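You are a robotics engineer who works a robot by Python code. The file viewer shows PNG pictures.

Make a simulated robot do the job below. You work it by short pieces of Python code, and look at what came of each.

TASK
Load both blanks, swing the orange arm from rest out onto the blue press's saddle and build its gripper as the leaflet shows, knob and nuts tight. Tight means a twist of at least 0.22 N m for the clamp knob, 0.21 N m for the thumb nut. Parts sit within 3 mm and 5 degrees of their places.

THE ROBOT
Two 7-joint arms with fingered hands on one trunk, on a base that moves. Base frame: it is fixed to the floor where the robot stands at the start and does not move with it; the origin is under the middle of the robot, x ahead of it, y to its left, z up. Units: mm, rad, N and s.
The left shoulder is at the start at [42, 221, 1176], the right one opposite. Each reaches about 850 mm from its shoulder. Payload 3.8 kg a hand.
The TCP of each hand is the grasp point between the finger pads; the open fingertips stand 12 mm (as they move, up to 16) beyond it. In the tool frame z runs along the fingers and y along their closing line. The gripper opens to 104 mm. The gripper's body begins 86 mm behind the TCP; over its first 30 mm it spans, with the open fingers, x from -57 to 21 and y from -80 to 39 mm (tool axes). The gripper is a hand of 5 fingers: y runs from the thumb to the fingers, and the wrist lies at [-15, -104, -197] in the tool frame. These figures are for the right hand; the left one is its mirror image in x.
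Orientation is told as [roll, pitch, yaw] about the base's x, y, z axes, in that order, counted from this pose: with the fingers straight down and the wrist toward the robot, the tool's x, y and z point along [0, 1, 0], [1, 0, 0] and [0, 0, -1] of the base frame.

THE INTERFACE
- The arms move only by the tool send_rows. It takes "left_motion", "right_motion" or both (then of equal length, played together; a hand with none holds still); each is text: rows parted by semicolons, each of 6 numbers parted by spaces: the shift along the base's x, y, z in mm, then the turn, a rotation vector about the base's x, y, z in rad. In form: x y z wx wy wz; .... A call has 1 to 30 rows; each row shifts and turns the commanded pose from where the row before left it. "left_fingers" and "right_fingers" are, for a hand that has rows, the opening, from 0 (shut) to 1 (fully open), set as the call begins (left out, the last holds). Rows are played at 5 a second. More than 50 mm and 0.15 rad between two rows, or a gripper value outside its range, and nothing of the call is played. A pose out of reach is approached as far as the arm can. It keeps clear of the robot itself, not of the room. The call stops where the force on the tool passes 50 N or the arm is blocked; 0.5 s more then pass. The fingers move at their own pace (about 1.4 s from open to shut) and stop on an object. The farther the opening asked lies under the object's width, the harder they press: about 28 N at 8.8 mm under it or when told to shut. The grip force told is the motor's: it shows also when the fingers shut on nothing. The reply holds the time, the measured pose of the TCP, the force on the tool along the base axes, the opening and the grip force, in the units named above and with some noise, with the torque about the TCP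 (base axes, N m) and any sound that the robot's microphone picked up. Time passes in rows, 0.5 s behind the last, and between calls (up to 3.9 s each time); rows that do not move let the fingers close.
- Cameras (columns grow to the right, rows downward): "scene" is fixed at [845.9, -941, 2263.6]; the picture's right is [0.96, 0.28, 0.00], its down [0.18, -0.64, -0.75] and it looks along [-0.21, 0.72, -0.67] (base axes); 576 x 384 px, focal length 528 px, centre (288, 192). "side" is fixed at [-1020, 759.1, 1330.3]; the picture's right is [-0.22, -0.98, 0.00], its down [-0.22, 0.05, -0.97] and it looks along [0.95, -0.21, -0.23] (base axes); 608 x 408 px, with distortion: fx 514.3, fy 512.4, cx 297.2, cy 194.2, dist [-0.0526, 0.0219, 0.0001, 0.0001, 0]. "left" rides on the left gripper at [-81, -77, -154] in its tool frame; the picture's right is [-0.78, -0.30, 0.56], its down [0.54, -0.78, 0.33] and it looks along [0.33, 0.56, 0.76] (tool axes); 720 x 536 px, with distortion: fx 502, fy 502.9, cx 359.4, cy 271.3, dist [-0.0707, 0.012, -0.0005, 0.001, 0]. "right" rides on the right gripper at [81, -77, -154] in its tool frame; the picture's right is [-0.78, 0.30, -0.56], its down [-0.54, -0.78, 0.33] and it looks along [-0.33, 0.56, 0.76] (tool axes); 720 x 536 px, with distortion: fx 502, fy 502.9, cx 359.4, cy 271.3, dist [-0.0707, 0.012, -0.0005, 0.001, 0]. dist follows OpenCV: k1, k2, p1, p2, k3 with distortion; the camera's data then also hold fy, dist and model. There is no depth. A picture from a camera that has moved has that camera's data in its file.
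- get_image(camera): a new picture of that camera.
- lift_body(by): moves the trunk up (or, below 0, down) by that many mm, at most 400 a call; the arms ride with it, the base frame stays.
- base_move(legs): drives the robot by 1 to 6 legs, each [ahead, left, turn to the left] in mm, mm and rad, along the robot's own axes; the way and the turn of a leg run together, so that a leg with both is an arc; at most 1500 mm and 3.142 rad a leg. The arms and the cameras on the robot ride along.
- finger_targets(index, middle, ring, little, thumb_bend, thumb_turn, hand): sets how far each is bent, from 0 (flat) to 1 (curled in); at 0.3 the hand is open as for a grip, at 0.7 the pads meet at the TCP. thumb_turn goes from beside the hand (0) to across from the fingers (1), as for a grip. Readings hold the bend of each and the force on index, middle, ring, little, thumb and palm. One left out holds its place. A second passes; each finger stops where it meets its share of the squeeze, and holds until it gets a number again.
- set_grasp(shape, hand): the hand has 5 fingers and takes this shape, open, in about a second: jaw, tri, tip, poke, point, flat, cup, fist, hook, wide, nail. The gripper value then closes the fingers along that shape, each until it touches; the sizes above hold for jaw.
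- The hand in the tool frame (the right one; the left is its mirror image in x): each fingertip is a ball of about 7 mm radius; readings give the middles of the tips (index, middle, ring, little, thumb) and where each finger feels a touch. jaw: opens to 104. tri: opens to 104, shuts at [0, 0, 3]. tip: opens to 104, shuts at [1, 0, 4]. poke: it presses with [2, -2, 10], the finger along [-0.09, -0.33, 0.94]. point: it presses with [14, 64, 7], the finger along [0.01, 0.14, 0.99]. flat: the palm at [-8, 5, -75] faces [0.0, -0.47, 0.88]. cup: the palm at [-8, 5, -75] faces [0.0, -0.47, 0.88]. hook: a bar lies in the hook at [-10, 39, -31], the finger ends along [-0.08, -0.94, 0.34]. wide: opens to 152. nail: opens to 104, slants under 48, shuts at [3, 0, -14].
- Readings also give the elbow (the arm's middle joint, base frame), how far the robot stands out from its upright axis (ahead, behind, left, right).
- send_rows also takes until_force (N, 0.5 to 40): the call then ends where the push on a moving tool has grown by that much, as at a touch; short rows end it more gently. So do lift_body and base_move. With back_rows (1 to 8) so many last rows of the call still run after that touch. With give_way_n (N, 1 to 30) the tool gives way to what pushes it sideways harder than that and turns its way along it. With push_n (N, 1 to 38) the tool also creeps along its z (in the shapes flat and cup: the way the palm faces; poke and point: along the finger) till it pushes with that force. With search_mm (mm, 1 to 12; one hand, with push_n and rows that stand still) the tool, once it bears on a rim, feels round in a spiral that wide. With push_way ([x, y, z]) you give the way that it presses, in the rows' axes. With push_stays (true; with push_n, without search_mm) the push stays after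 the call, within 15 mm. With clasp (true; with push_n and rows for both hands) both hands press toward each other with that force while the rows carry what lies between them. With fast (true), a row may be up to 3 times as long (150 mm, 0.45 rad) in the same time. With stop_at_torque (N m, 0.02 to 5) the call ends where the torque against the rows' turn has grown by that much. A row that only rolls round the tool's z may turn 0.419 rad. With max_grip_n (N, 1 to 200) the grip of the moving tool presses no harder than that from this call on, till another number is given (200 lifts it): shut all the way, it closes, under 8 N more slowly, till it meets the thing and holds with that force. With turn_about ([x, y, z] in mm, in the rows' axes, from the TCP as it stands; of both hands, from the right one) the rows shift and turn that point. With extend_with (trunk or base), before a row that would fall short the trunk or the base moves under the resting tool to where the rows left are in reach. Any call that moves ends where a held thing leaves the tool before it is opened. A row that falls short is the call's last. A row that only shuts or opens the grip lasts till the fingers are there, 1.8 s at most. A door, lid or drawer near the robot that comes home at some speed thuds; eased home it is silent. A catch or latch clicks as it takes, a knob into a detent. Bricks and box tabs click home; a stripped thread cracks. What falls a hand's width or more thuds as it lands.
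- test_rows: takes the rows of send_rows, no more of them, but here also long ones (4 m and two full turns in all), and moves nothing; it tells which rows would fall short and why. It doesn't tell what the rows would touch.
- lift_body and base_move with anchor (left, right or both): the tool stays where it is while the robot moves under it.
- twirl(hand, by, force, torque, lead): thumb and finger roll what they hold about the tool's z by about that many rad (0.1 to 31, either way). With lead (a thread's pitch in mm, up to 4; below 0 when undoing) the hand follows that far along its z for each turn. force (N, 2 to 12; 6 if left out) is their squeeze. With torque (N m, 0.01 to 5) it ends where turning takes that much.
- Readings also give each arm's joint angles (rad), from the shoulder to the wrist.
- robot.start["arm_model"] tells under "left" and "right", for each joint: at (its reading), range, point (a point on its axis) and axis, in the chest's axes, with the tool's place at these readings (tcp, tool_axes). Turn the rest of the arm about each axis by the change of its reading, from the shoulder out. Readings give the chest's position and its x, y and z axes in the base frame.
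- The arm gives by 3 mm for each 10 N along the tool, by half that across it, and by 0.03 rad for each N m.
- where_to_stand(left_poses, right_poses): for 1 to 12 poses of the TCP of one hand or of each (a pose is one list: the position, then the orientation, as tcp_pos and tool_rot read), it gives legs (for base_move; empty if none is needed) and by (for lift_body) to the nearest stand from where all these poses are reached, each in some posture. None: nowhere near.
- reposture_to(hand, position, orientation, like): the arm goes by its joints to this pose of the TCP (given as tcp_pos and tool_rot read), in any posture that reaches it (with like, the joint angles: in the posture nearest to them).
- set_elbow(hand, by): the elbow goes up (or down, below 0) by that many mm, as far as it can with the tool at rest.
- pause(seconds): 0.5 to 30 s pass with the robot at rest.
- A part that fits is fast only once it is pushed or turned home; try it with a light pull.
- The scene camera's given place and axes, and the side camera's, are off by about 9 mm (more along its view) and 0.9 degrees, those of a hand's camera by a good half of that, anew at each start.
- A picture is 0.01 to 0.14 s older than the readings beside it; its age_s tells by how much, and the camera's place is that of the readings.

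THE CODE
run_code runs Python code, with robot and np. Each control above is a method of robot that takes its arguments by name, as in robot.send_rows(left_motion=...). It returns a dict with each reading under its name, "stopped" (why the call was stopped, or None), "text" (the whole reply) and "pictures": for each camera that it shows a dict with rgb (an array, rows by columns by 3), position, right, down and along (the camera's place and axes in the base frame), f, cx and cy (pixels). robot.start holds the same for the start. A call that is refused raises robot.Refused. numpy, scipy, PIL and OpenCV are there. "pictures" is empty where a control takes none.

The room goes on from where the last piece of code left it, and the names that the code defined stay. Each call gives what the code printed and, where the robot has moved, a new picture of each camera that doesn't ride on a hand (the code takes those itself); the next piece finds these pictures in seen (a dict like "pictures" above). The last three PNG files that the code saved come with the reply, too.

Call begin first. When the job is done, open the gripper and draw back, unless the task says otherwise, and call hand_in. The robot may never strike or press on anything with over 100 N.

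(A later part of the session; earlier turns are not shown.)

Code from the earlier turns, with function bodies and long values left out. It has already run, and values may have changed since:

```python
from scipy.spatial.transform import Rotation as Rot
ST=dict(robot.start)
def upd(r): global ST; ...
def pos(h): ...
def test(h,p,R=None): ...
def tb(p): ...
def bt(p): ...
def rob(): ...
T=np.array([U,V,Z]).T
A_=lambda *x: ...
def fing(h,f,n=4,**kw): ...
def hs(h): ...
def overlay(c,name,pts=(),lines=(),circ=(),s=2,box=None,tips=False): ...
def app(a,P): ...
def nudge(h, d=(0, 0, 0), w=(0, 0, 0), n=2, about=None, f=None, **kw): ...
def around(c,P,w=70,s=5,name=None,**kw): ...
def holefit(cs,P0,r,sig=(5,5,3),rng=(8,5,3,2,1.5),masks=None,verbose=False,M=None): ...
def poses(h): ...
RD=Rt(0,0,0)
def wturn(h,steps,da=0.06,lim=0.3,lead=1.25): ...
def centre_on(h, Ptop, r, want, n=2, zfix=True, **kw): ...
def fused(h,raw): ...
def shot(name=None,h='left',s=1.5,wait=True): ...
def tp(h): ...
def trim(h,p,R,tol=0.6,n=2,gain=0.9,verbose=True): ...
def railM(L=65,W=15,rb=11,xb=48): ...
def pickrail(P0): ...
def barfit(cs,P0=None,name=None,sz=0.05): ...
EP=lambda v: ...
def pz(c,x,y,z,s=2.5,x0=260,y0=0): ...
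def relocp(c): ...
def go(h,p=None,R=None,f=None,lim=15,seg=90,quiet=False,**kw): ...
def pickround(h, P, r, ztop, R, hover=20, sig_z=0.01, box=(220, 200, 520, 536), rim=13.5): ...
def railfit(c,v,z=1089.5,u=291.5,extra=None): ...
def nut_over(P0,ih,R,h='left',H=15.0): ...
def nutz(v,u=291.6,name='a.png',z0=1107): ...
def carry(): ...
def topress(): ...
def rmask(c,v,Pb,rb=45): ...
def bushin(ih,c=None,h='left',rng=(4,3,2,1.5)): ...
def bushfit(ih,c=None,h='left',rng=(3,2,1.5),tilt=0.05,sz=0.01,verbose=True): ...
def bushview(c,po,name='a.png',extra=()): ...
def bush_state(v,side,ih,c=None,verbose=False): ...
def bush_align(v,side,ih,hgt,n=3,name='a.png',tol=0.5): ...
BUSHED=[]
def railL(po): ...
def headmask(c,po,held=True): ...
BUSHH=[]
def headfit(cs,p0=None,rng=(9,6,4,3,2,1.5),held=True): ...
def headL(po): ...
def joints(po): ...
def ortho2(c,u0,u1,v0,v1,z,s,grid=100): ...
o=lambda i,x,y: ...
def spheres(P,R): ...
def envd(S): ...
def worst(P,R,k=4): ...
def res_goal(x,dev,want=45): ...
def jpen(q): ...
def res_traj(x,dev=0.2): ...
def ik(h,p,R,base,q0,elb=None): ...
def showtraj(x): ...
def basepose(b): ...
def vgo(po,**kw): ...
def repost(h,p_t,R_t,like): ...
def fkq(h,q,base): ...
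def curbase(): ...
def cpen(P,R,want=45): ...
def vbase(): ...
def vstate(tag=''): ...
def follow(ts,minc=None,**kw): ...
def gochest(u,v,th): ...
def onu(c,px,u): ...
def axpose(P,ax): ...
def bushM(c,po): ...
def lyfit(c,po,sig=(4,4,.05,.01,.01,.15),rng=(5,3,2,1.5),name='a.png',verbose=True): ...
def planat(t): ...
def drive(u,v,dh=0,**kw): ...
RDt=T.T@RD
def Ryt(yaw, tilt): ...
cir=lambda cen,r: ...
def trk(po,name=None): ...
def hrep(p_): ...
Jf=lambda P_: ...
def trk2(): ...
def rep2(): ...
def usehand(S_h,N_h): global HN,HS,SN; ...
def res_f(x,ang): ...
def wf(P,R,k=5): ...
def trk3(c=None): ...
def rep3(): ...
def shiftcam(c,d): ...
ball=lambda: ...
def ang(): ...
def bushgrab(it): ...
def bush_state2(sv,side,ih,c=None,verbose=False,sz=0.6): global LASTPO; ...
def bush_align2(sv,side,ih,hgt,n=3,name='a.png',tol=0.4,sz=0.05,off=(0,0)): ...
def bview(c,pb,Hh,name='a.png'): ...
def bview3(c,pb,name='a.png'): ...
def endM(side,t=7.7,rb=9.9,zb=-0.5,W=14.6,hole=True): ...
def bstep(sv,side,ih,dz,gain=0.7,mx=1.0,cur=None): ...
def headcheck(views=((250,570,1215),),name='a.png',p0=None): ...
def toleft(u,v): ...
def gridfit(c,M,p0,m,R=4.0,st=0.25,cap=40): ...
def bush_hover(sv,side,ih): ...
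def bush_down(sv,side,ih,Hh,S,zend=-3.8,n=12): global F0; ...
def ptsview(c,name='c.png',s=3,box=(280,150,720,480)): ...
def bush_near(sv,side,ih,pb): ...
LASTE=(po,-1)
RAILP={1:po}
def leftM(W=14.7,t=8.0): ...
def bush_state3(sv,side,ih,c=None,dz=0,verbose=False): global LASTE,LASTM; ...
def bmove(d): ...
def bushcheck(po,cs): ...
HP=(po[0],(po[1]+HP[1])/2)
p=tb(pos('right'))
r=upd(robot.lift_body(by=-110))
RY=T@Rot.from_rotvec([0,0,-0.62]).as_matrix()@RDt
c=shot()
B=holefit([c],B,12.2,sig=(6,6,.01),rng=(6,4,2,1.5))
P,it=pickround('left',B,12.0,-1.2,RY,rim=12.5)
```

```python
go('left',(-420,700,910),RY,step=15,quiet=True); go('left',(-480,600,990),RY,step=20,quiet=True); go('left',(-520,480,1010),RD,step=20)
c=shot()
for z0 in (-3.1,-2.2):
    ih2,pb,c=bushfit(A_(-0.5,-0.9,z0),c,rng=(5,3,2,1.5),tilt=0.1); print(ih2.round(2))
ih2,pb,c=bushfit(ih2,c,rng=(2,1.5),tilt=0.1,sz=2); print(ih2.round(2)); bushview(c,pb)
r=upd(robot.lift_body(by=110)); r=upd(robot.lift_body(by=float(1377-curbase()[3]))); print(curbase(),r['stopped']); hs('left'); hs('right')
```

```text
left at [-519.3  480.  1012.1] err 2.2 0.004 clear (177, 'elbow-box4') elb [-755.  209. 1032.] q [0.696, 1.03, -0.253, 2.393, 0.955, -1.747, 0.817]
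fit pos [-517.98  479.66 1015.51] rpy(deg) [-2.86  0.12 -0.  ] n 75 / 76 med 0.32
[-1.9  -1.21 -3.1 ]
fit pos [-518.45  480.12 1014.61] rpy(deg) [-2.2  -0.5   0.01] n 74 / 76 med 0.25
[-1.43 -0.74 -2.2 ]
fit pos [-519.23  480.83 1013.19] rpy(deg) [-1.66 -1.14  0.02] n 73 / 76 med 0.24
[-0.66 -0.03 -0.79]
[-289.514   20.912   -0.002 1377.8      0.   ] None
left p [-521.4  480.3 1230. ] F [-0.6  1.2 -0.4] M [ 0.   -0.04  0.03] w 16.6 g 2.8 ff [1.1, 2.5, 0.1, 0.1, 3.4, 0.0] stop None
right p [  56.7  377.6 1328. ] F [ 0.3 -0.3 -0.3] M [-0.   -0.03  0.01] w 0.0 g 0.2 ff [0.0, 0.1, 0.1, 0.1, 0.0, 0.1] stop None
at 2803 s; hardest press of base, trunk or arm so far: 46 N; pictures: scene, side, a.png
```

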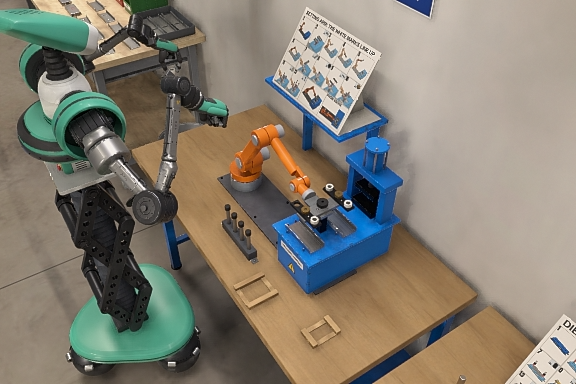

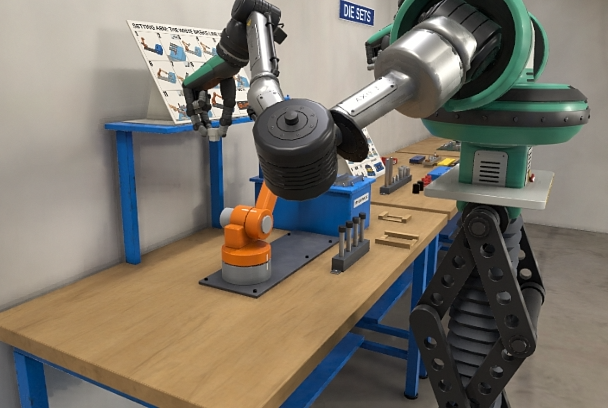

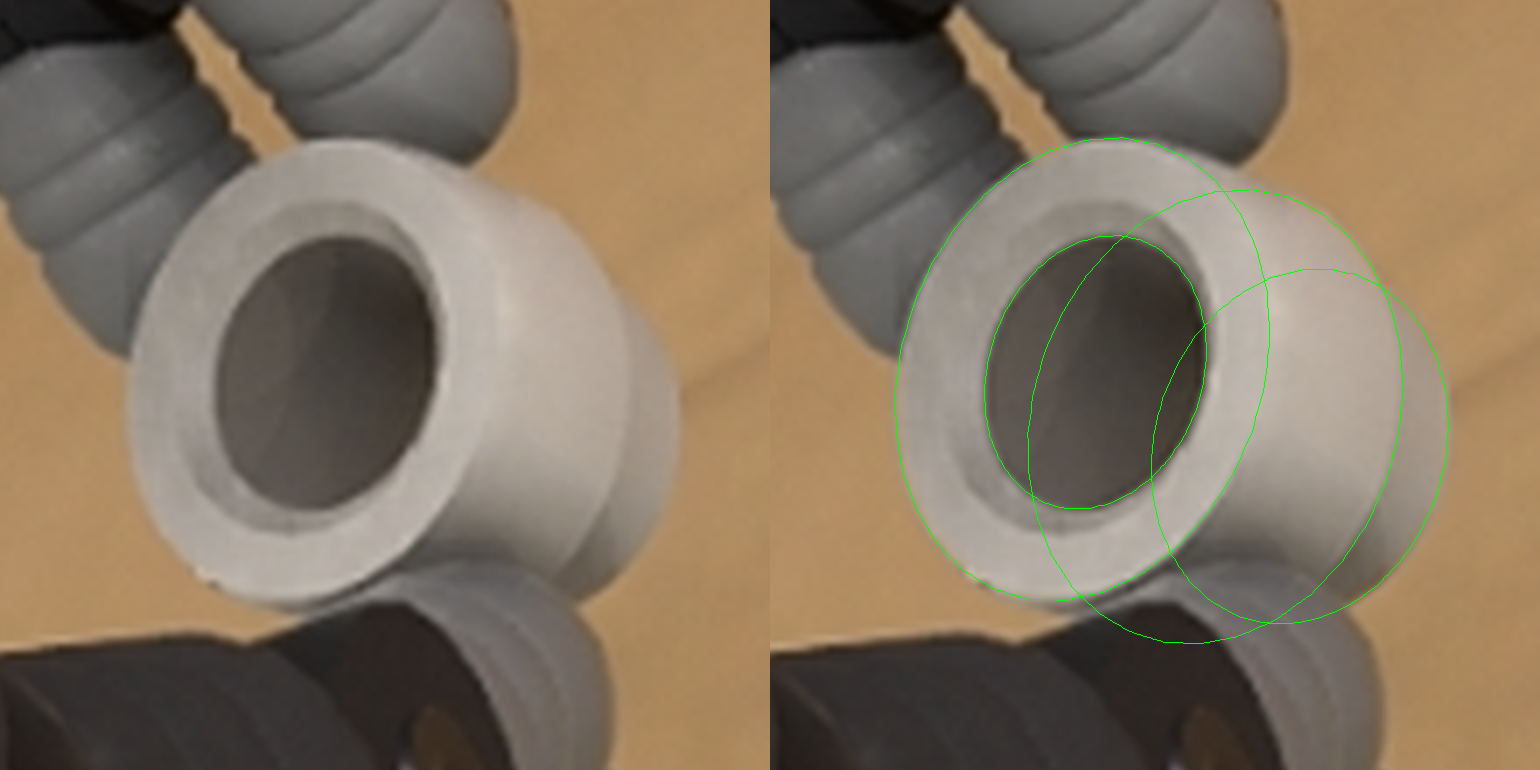

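```python
ih,pb,c=bushfit(A_(-0.9,-0.3,-1.3)); BLOOSE=[]
b=rob()[0]; go('right',(b[0]+350,b[1]+335,1250),RD,step=20,quiet=True)
carry(); topress()
sv,side=-1,-1
Hn=app(HP,[(48.1*side,66.2*sv,0)])[0]
go('left',(Hn[0],Hn[1],1240),RD,step=25,quiet=True); go('left',Hn+A_(0,0,55),RD,step=15)
ih,pb,Hh,S,c=bush_state3(sv,side,ih,verbose=True); RAILP[sv]=LASTE[0]; ih,pb,Hh,S,c=bush_state3(sv,side,ih,c,verbose=True); RAILP[sv]=LASTE[0]; ptsview(c); bview3(c,pb)
```

```text
fit pos [-519.36  480.64 1233.01] rpy(deg) [-1.25 -1.82  0.02] n 74 / 76 med 0.25
drive (array([-287.747,    8.528]), np.float64(-0.003338668851224358)) None
drive (array([357.518,  10.328]), np.float64(-0.0003386688512243552)) None
drive (array([371.683,  36.851]), np.float64(0.007661331148775652)) None
left p [ 131.8  458.5 1239.1] F [ 0.3 -0.1  0.2] M [-0.02  0.01 -0.03] w 16.2 g 2.6 ff [1.1, 2.5, 0.0, 0.0, 3.2, 0.0] stop None
left at [ 245.2  553.3 1141.3] err 2.6 0.006 clear (187, 'wrist-orange4') elb [   9.  242. 1210.] q [0.777, 0.571, -0.733, 1.892, 0.508, -1.588, 0.787]
fit pos [ 245.84  552.04 1089.49] rpy(deg) [-0.07 -0.52  0.61] n 163 / 208 med 0.27
hole [ 245.8  552.  1089.5] spigot-hole [ 1.7 -0.7 33.1] top-hole [ 1.3 -0.1 53.6] ih [-1.1 -0.4 -1.3] tilt [-1.6 -1.3] w 16.2 ff [1.1, 2.5, 3.1]
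fit pos [ 245.79  551.95 1089.67] rpy(deg) [-0.07 -0.61  0.58] n 163 / 208 med 0.31
hole [ 245.8  552.  1089.7] spigot-hole [ 1.8 -0.6 33. ] top-hole [ 1.3 -0.  53.4] ih [-1.1 -0.4 -1.3] tilt [-1.6 -1.3] w 16.2 ff [1.1, 2.5, 3.1]
at 2820 s; hardest press of base, trunk or arm so far: 46 N; pictures: scene, side, c.png, a.png
```

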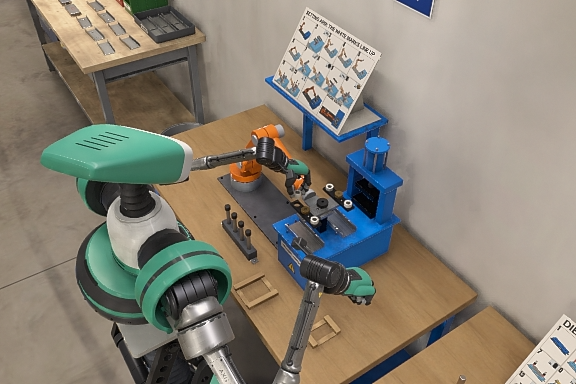

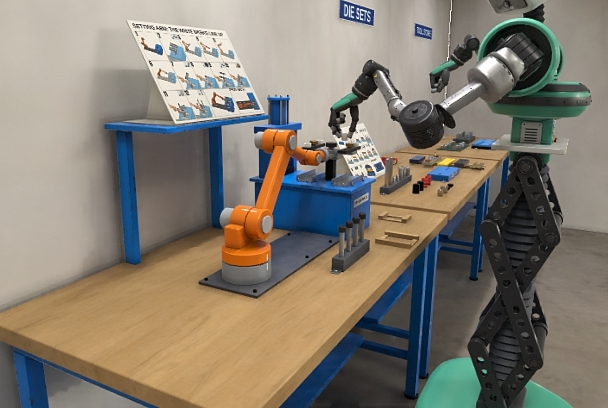

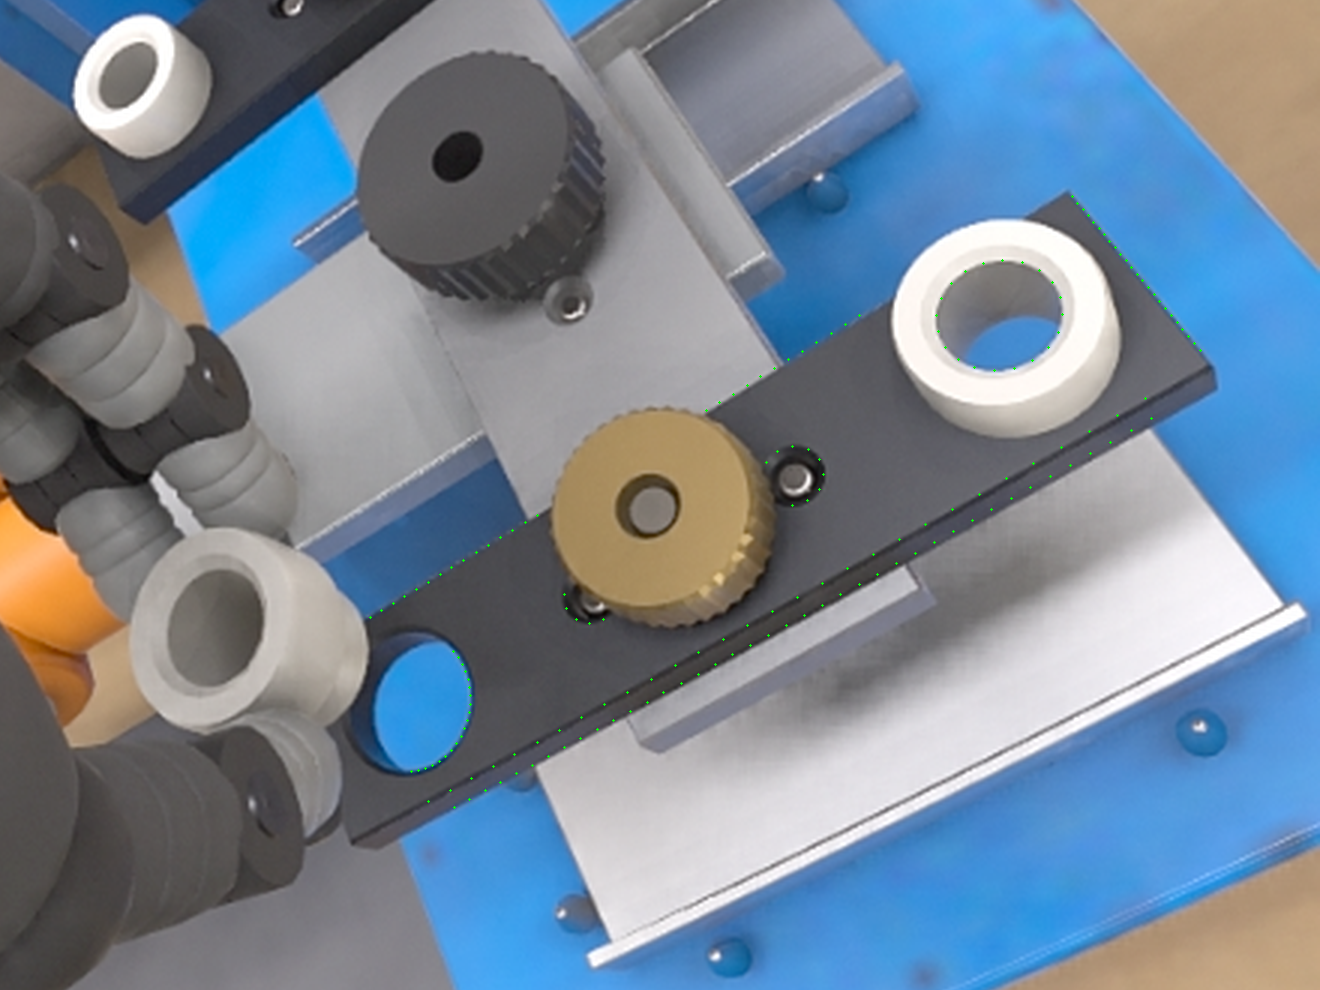

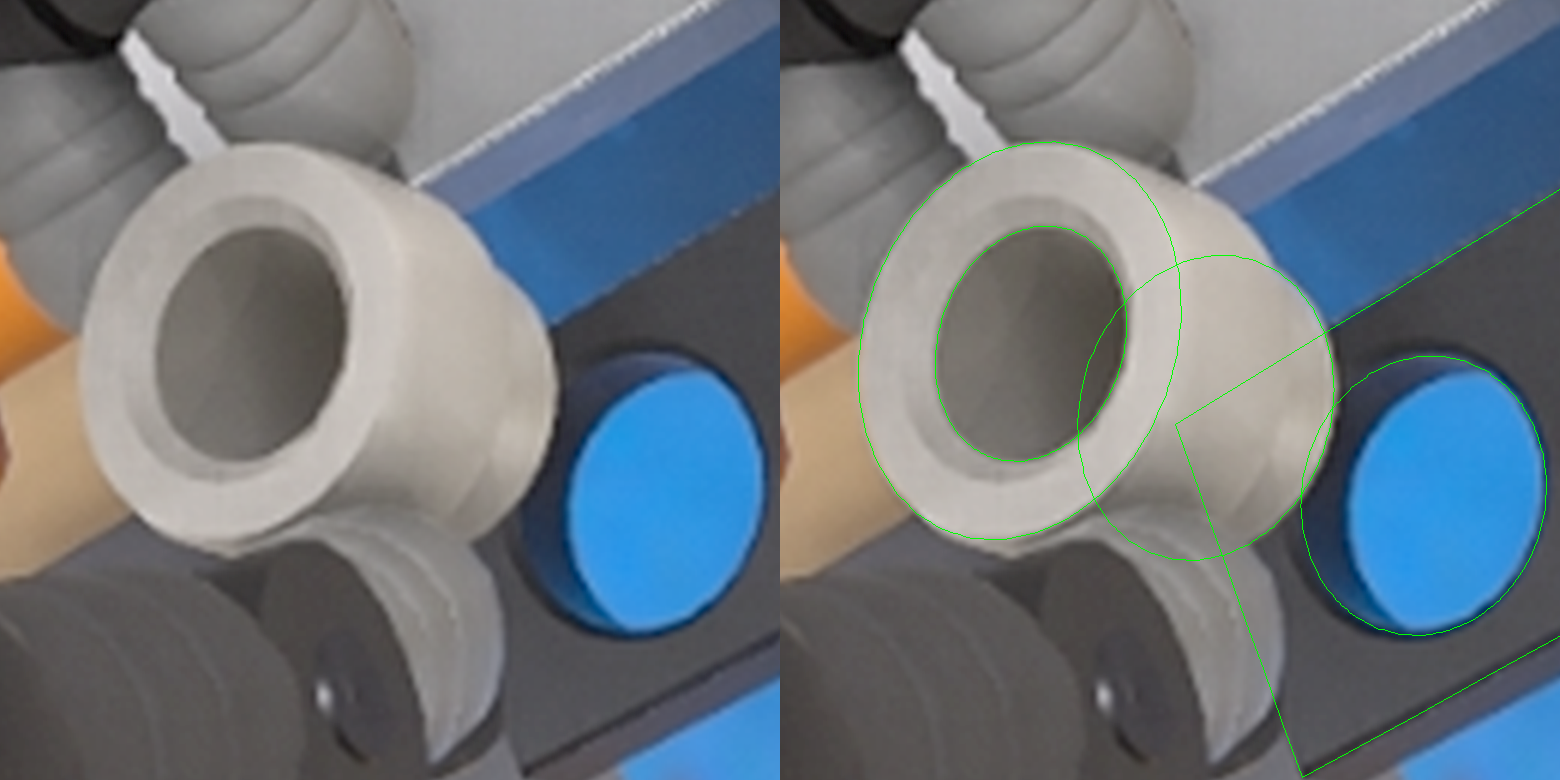

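```python
OFF=A_(0.3,0.25,0)
ih,Hh,S=bush_near(sv,side,ih,pb)
```

```text
hole [ 244.4  552.4 1089.6] spigot-hole [ 2.  -0.4 33.3] top-hole [ 1.9 -0.1 53.8] ih [-1.1 -0.4 -1.3] tilt [-1.  -0.1] w 16.2 ff [1.1, 2.4, 3.1]
hole [ 244.3  552.7 1089.8] spigot-hole [1.2 0.1 9.4] top-hole [ 1.2  0.5 29.9] ih [-1.1 -0.4 -1.3] tilt [-1.   0.1] w 16.2 ff [1.0, 2.4, 3.1]
hole [ 245.   552.1 1089.3] spigot-hole [0.8 2.  4.3] top-hole [ 1.   2.3 24.8] ih [-1.1 -0.4 -1.3] tilt [-0.9  0.5] w 16.2 ff [1.2, 2.3, 3.0]
fit pos [ 244.92  551.74 1089.32] rpy(deg) [-0.07 -0.6   0.76] n 143 / 208 med 0.27
hole [ 244.9  551.7 1089.3] spigot-hole [0.  0.6 3.5] top-hole [ 0.1  0.8 24. ] ih [-1.1 -0.4 -1.3] tilt [-0.8  0. ] w 16.2 ff [1.1, 2.3, 3.2]
at 2825 s; hardest press of base, trunk or arm so far: 46 N; pictures: scene, side, a.png, c.png
```

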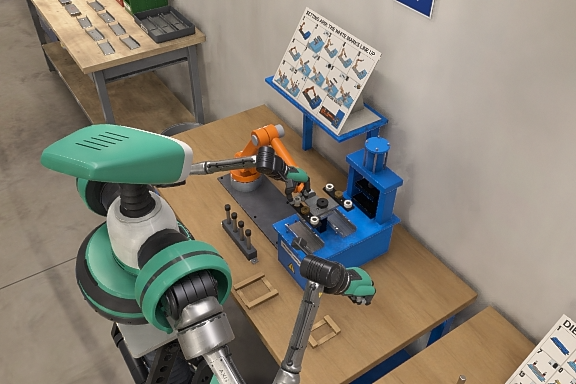

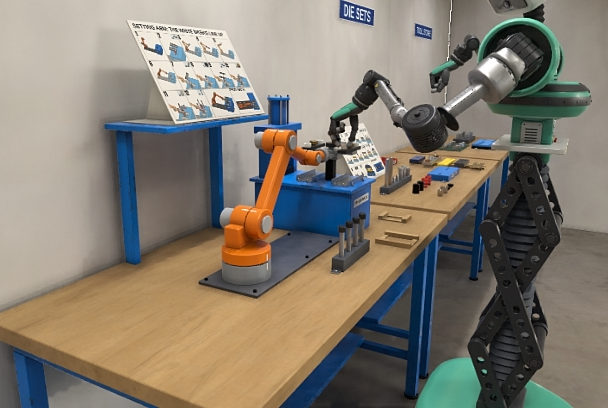

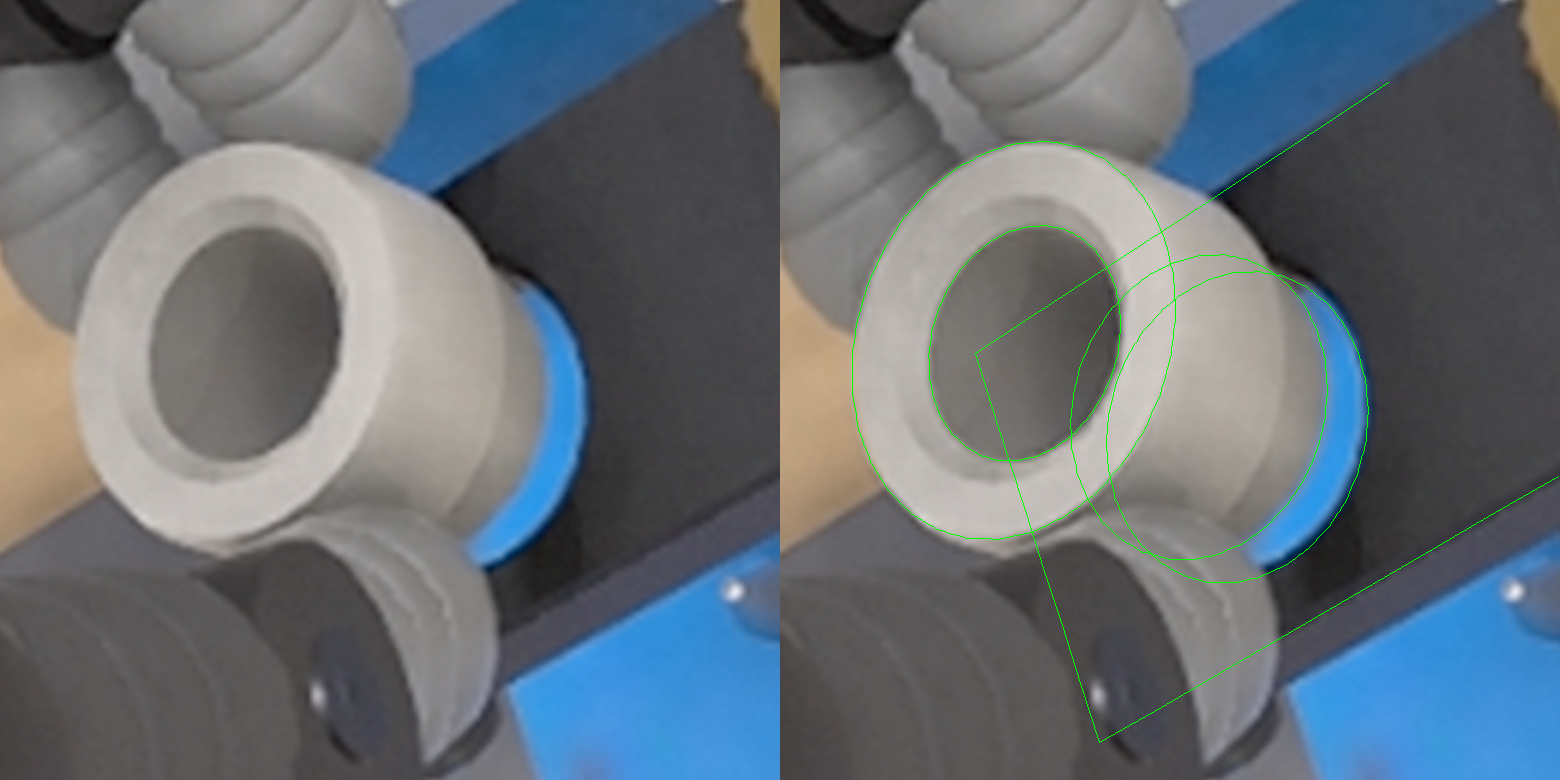

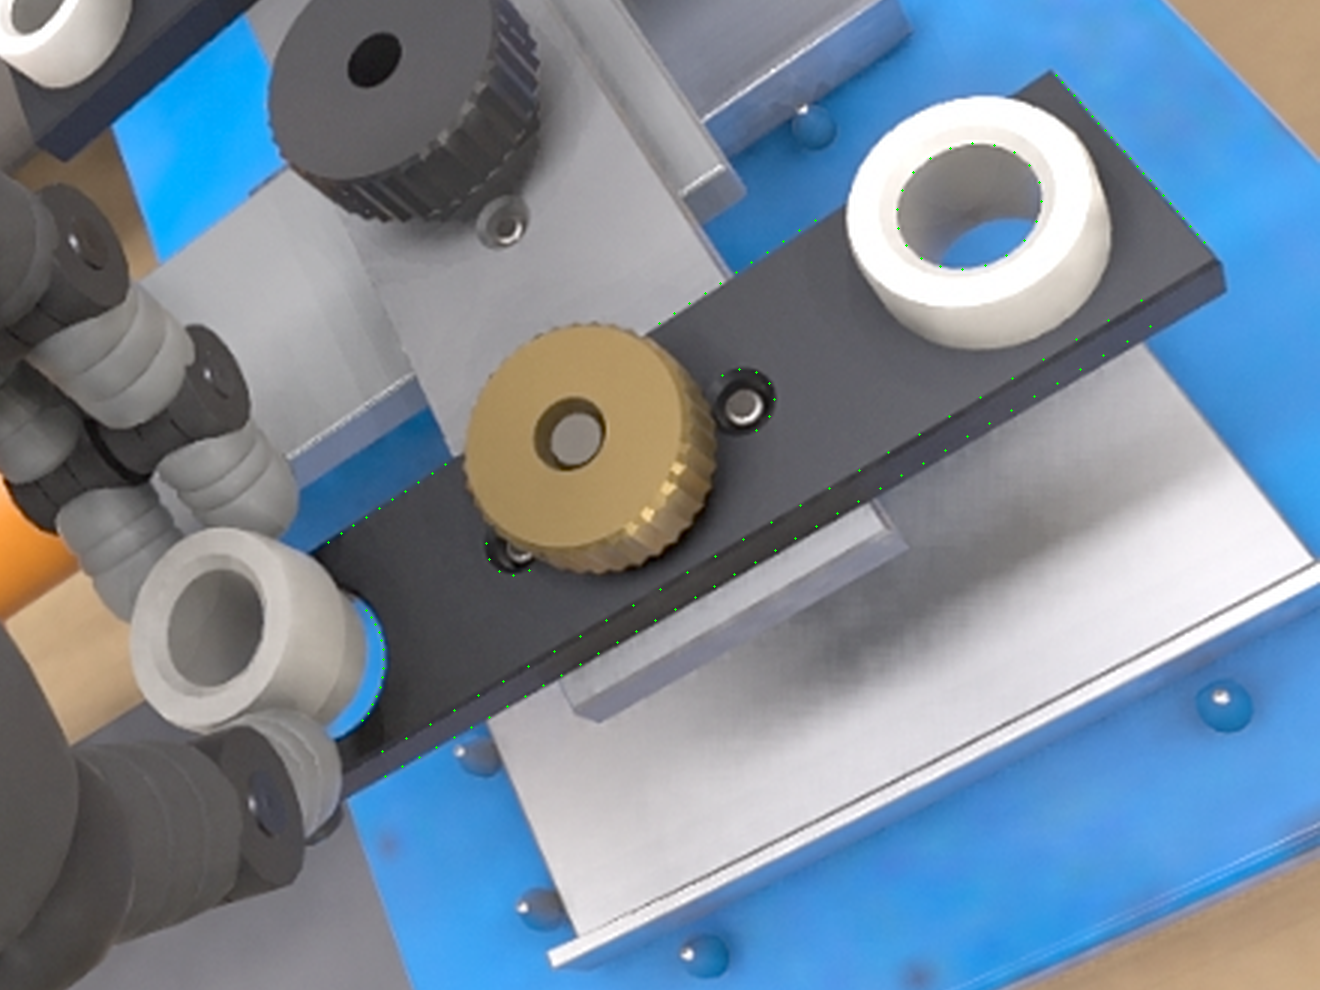

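```python
OFF=A_(0.5,0.15,0)
ih,Hh,S,F_=bush_down(sv,side,ih,Hh,S,zend=-3.6)
```

```text
hole [ 244.9  551.7 1089.4] spigot-hole [0.1 0.7 3.4] top-hole [ 0.1  0.9 23.9] ih [-1.1 -0.4 -1.3] tilt [-0.8  0.1] w 16.2 ff [1.1, 2.3, 3.1]
   d [ 0.2 -0.2 -0.8] F [-0.1  0.  -0.3]
hole [ 244.8  551.6 1089.5] spigot-hole [0.3 0.2 1.5] top-hole [ 0.4  0.4 22. ] ih [-1.1 -0.4 -1.3] tilt [-0.7  0.5] w 16.2 ff [1.1, 2.3, 3.0]
   d [ 0.2 -0.2 -0.8] F [-0.4 -0.3 -0.3]
hole [ 244.9  551.6 1089.5] spigot-hole [0.2 0.1 1.5] top-hole [ 0.4  0.4 22. ] ih [-1.1 -0.4 -1.3] tilt [-0.7  0.5] w 16.2 ff [1.1, 2.4, 3.1]
   d [ 0.1 -0.  -0.8] F [-0.1 -0.1 -0.1]
hole [ 244.3  551.5 1089.8] spigot-hole [ 1.4 -0.3  1.1] top-hole [ 1.4  0.  21.6] ih [-1.1 -0.4 -1.3] tilt [-1.  -0.1] w 16.2 ff [1.0, 2.4, 3.1]
   d [ 0.1  0.  -0.8] F [-0.2  0.2 -0. ]
hole [ 244.9  550.8 1089.5] spigot-hole [ 0.6  0.4 -0.8] top-hole [-0.1  0.3 19.7] ih [-0.4  0.1 -1.3] tilt [ 0.2 -2.1] w 16.3 ff [1.8, 1.7, 2.7]
   d [-0.4  0.2 -0.8] F [-0.   0.2  0.7]
hole [ 244.5  551.1 1089.6] spigot-hole [ 0.6  0.6 -1.1] top-hole [-0.4  0.9 19.4] ih [-0.1  0.4 -1.3] tilt [-0.6 -2.8] w 16.3 ff [1.9, 2.0, 3.0]
   d [-0.1 -0.1 -0.8] F [-0.3  0.9  1.8]
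at 2834 s; hardest press of base, trunk or arm so far: 46 N; pictures: scene, side, a.png
```

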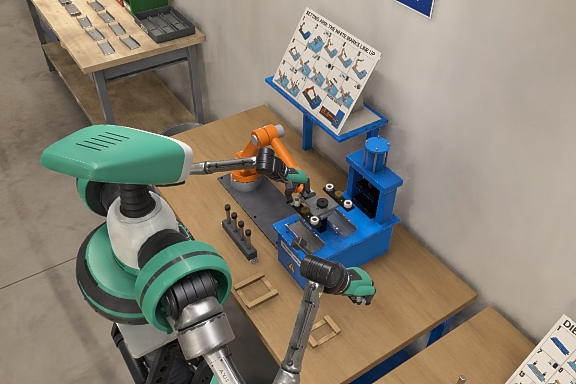

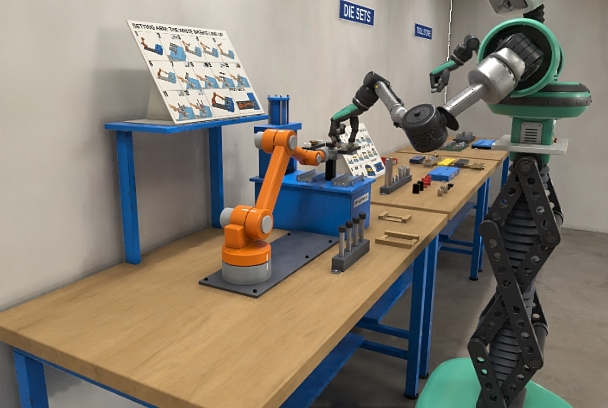

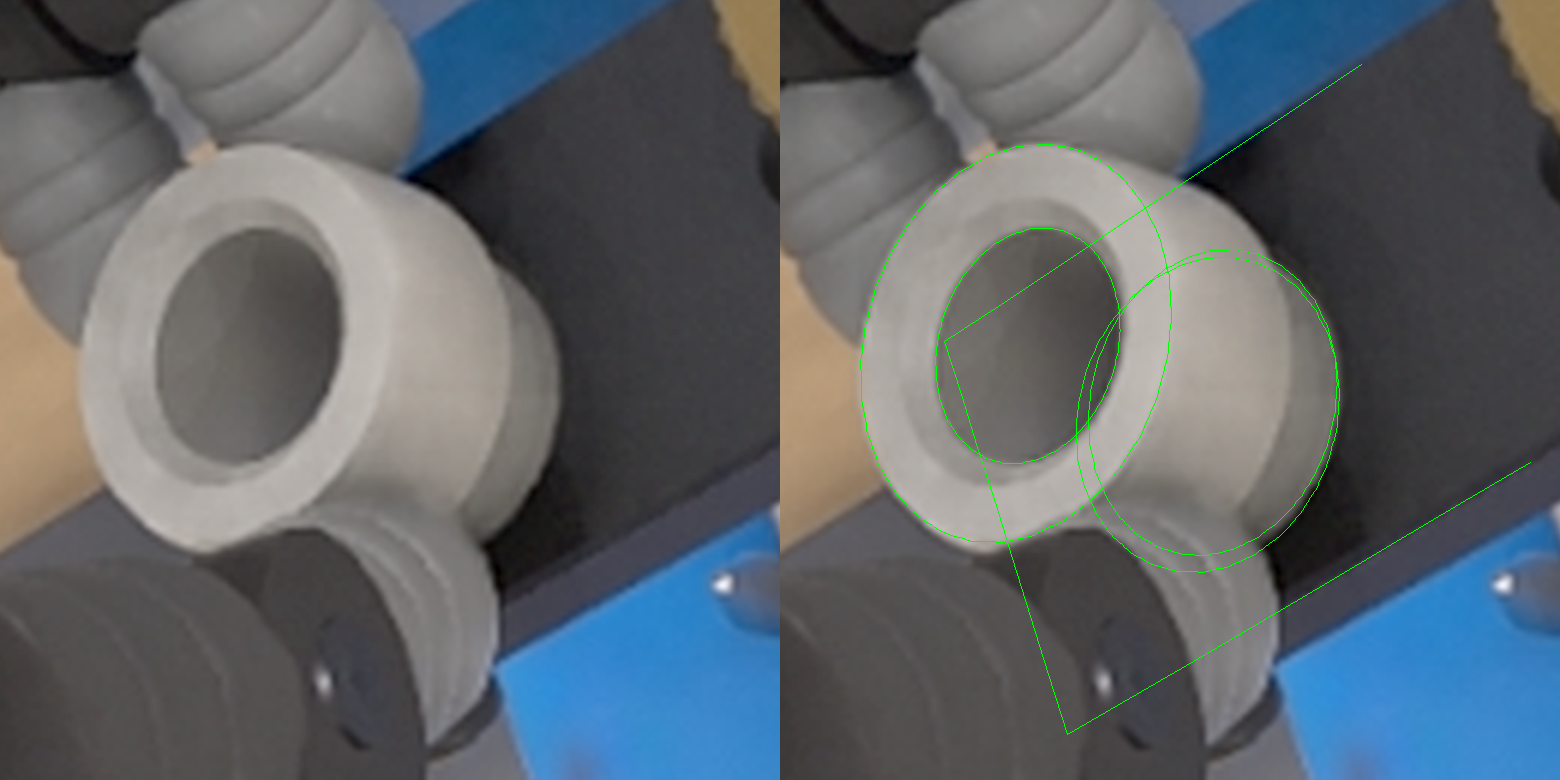

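```python
ih,pb,Hh,S,c,F_=bmove((-0.4,0.5,1.0))
bview3(c,pb)
```

```text
hole [ 244.5  550.8 1089.3] spigot-hole [ 0.6  0.5 -1. ] top-hole [ 0.6  0.8 19.5] ih [-0.9 -0.  -1.3] tilt [-0.7 -0.2] w 14.9 ff [1.4, 2.0, 3.0]
   d [-0.4  0.5  1. ] F [-0.2 -0.   0.3]
at 2836 s; hardest press of base, trunk or arm so far: 46 N; pictures: scene, side, a.png
```

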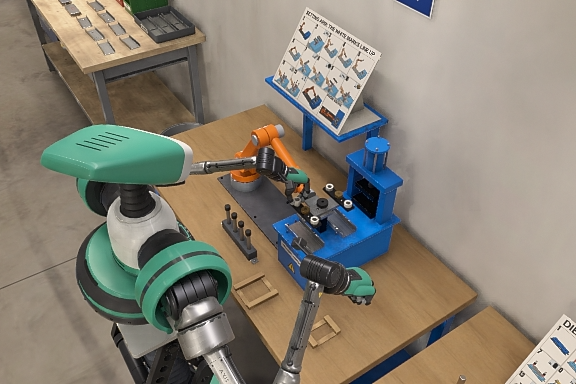

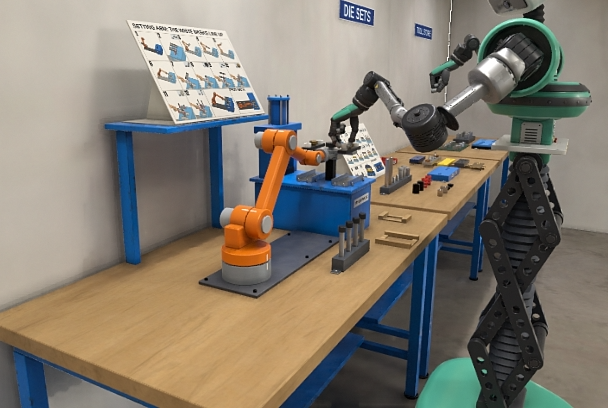

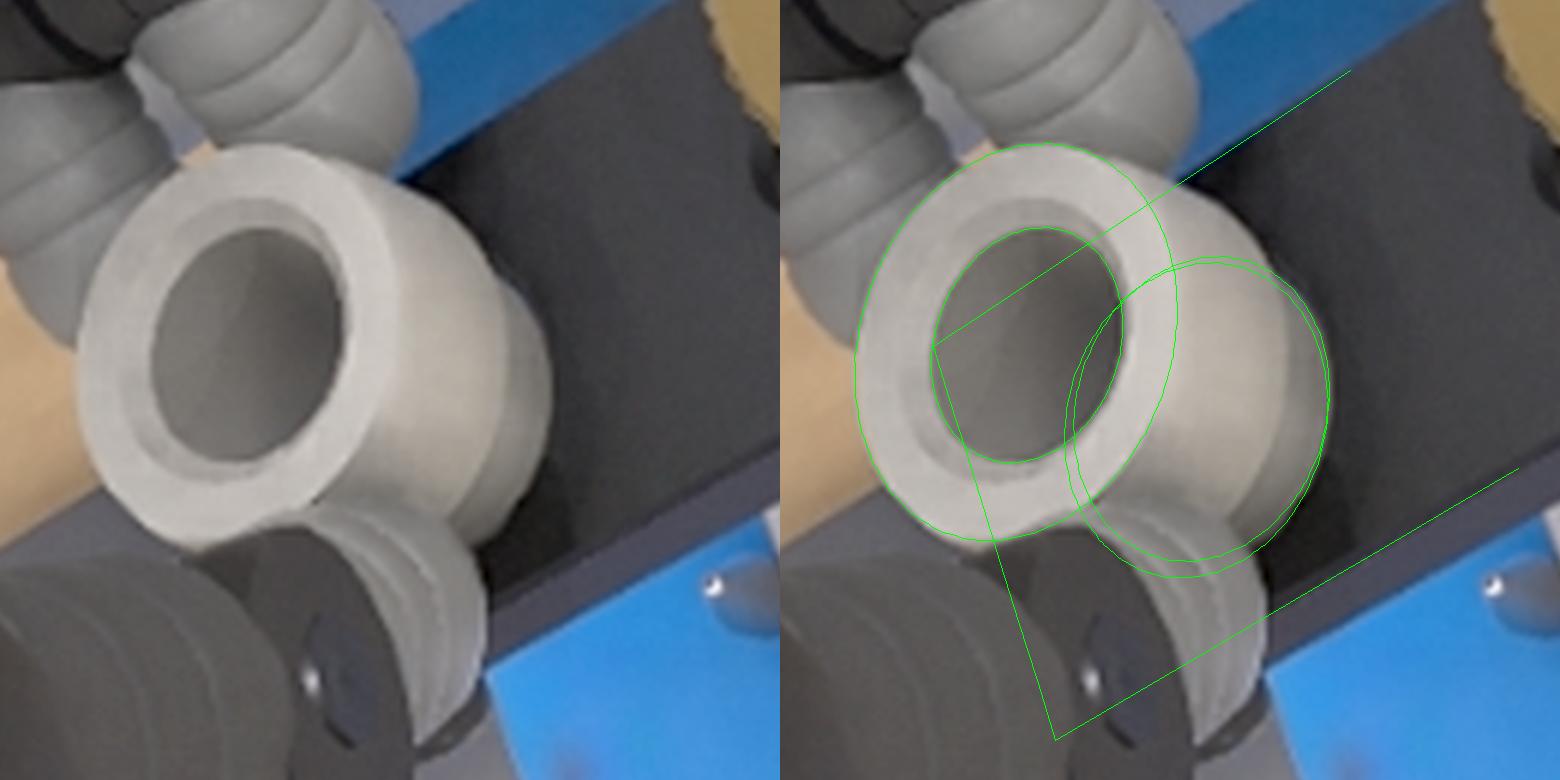

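```python
for i in range(8):
    ih,pb,Hh,S,c,F_=bmove((-0.15,0.1,-0.7) if i<2 else (0,0,-0.8))
    if np.linalg.norm(F_)>1.2 or (pb[1]-Hh)[2]<16.5: break
bview3(c,pb)
```

```text
hole [ 244.6  551.7 1089.3] spigot-hole [ 0.4  0.9 -1.1] top-hole [ 0.2  1.  19.4] ih [-1.3 -0.3 -1.3] tilt [-0.4 -0.4] w 13.7 ff [1.4, 1.3, 2.7]
   d [-0.2  0.1 -0.7] F [-0.1 -0.2 -0.1]
hole [ 244.3  551.5 1089.3] spigot-hole [-0.1  1.3 -2.4] top-hole [ 0.3  1.3 18.1] ih [-1.3 -0.2 -1.3] tilt [0.1 1.3] w 13.6 ff [1.6, 1.2, 2.7]
   d [-0.2  0.1 -0.7] F [ 0.  -0.2 -0.2]
hole [ 244.7  551.9 1089.5] spigot-hole [-0.4  1.4 -2.4] top-hole [ 0.5  1.5 18. ] ih [-1.5  0.2 -1.3] tilt [-0.2  2.4] w 13.0 ff [1.8, 1.0, 2.7]
   d [ 0.   0.  -0.8] F [ 0.2 -0.6  0. ]
hole [ 245.2  551.3 1089.4] spigot-hole [ 0.1  1.3 -3.4] top-hole [ 0.6  1.6 17.1] ih [-1.5  0.2 -1.3] tilt [-0.9  1.4] w 13.0 ff [1.8, 1.0, 2.8]
   d [ 0.   0.  -0.8] F [-0.3 -0.7  0. ]
hole [ 244.6  551.2 1090.2] spigot-hole [ 0.5  1.6 -5.9] top-hole [ 0.9  2.  14.6] ih [-1.5  0.2 -1.3] tilt [-1.   0.9] w 13.0 ff [1.8, 1.0, 2.8]
   d [ 0.   0.  -0.8] F [-0.2 -0.8  0.4]
at 2843 s; hardest press of base, trunk or arm so far: 46 N; pictures: scene, side, a.png
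```

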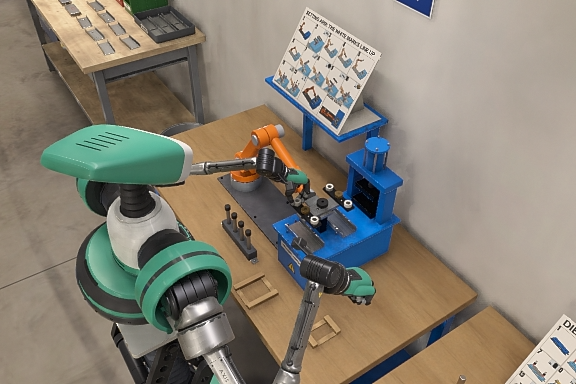

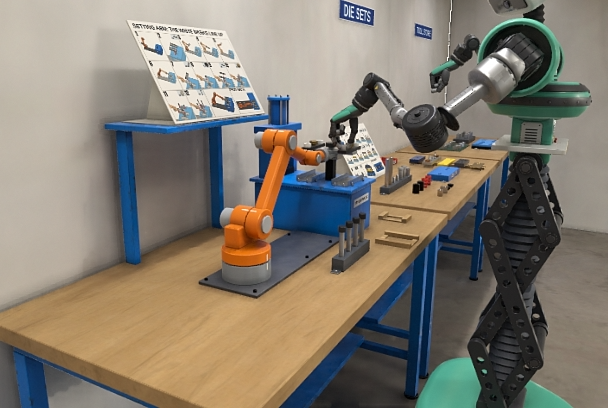

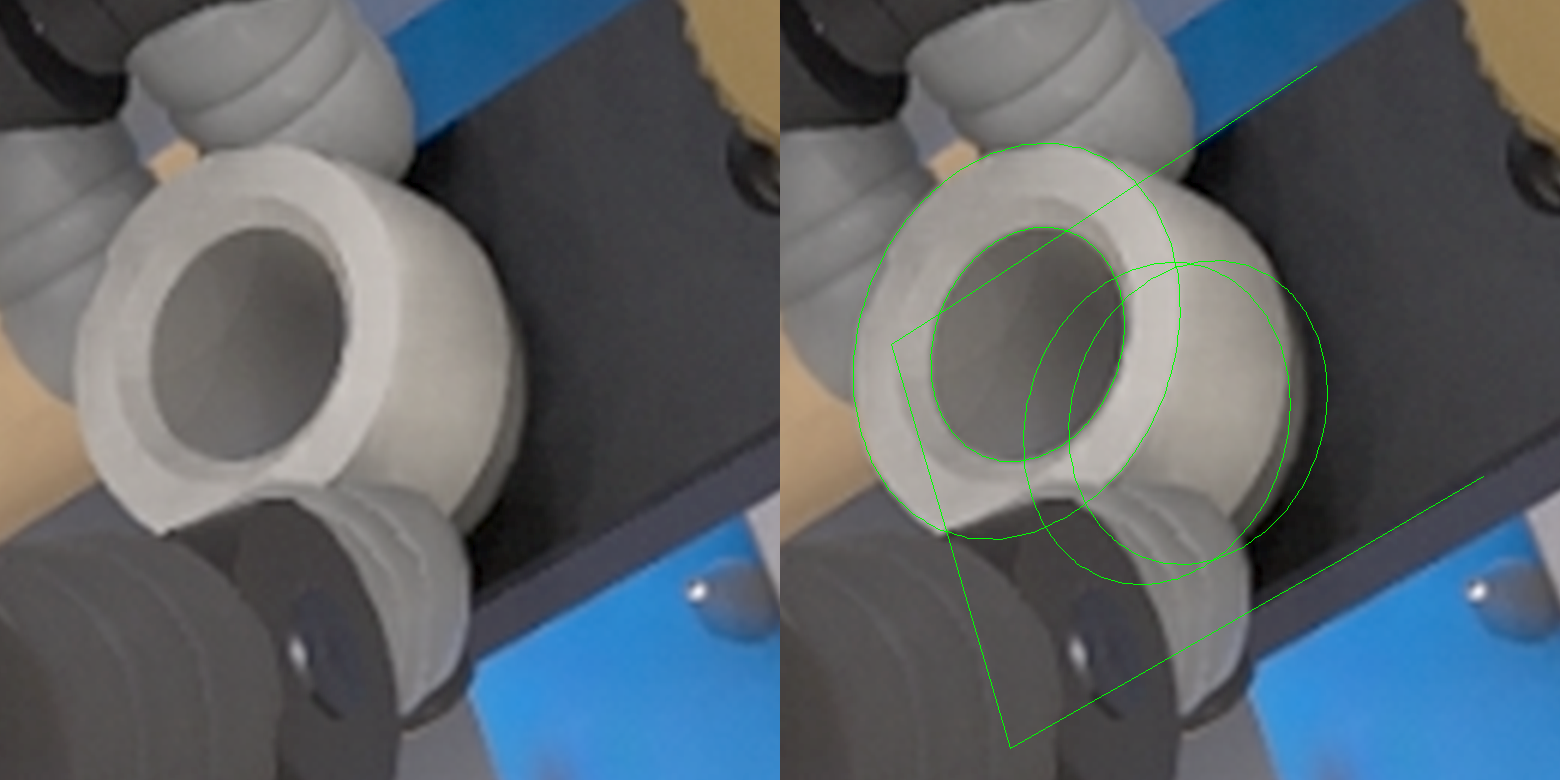

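```python
r=fing('left',0.33,n=5); hs('left')
c=shot(); around(c,Hh+A_(0,0,10),80,6,'b.png',circ=[(Hh+A_(0,0,12),12.1)]);
r=nudge('left',(0,0,24),n=4); r=nudge('left',(0,0,60),n=4); hs('left')
BUSHH.append((-48.1,-66.2)); BUSHED.append(Hn)
po,cs=headcheck(((200,560,1230),(310,560,1200),(250,580,1205))); bushcheck(po,cs)
```

```text
left p [ 243.4  553.  1103.6] F [-0.4  0.8 -0.5] M [-0.01  0.    0.04] w 32.5 g 0.0 ff [0.0, 0.0, 0.1, 0.0, 0.1, 0.0] stop None
left p [ 242.7  552.8 1187.8] F [0.1 0.3 0.1] M [-0.04  0.02  0.01] w 32.5 g 0.3 ff [0.0, 0.0, 0.1, 0.1, 0.0, 0.1] stop None
fit pos [ 292.19  618.89 1089.02] rpy(deg) [-0.23  0.    0.99] n 701 / 1656 med 0.42
head [ 292.2  618.9 1089. ] pitch 0.0 W [ 151.9 1071. ] [-0.23  0.    0.99]
(48.1, 66.2) pos [48.01 66.58 12.64] rpy(deg) [0.59 0.12 0.  ]
(48.1, -66.2) pos [ 47.91 -66.59  12.22] rpy(deg) [ 0.18 -0.22 -0.  ]
(-48.1, 66.2) pos [-47.84  65.29  13.23] rpy(deg) [ 0.16 -0.16 -0.  ]
(-48.1, -66.2) pos [-47.79 -65.68  12.31] rpy(deg) [-0.12 -0.86 -0.  ]
at 2854 s; hardest press of base, trunk or arm so far: 46 N; pictures: scene, side, b.png, a.png
```

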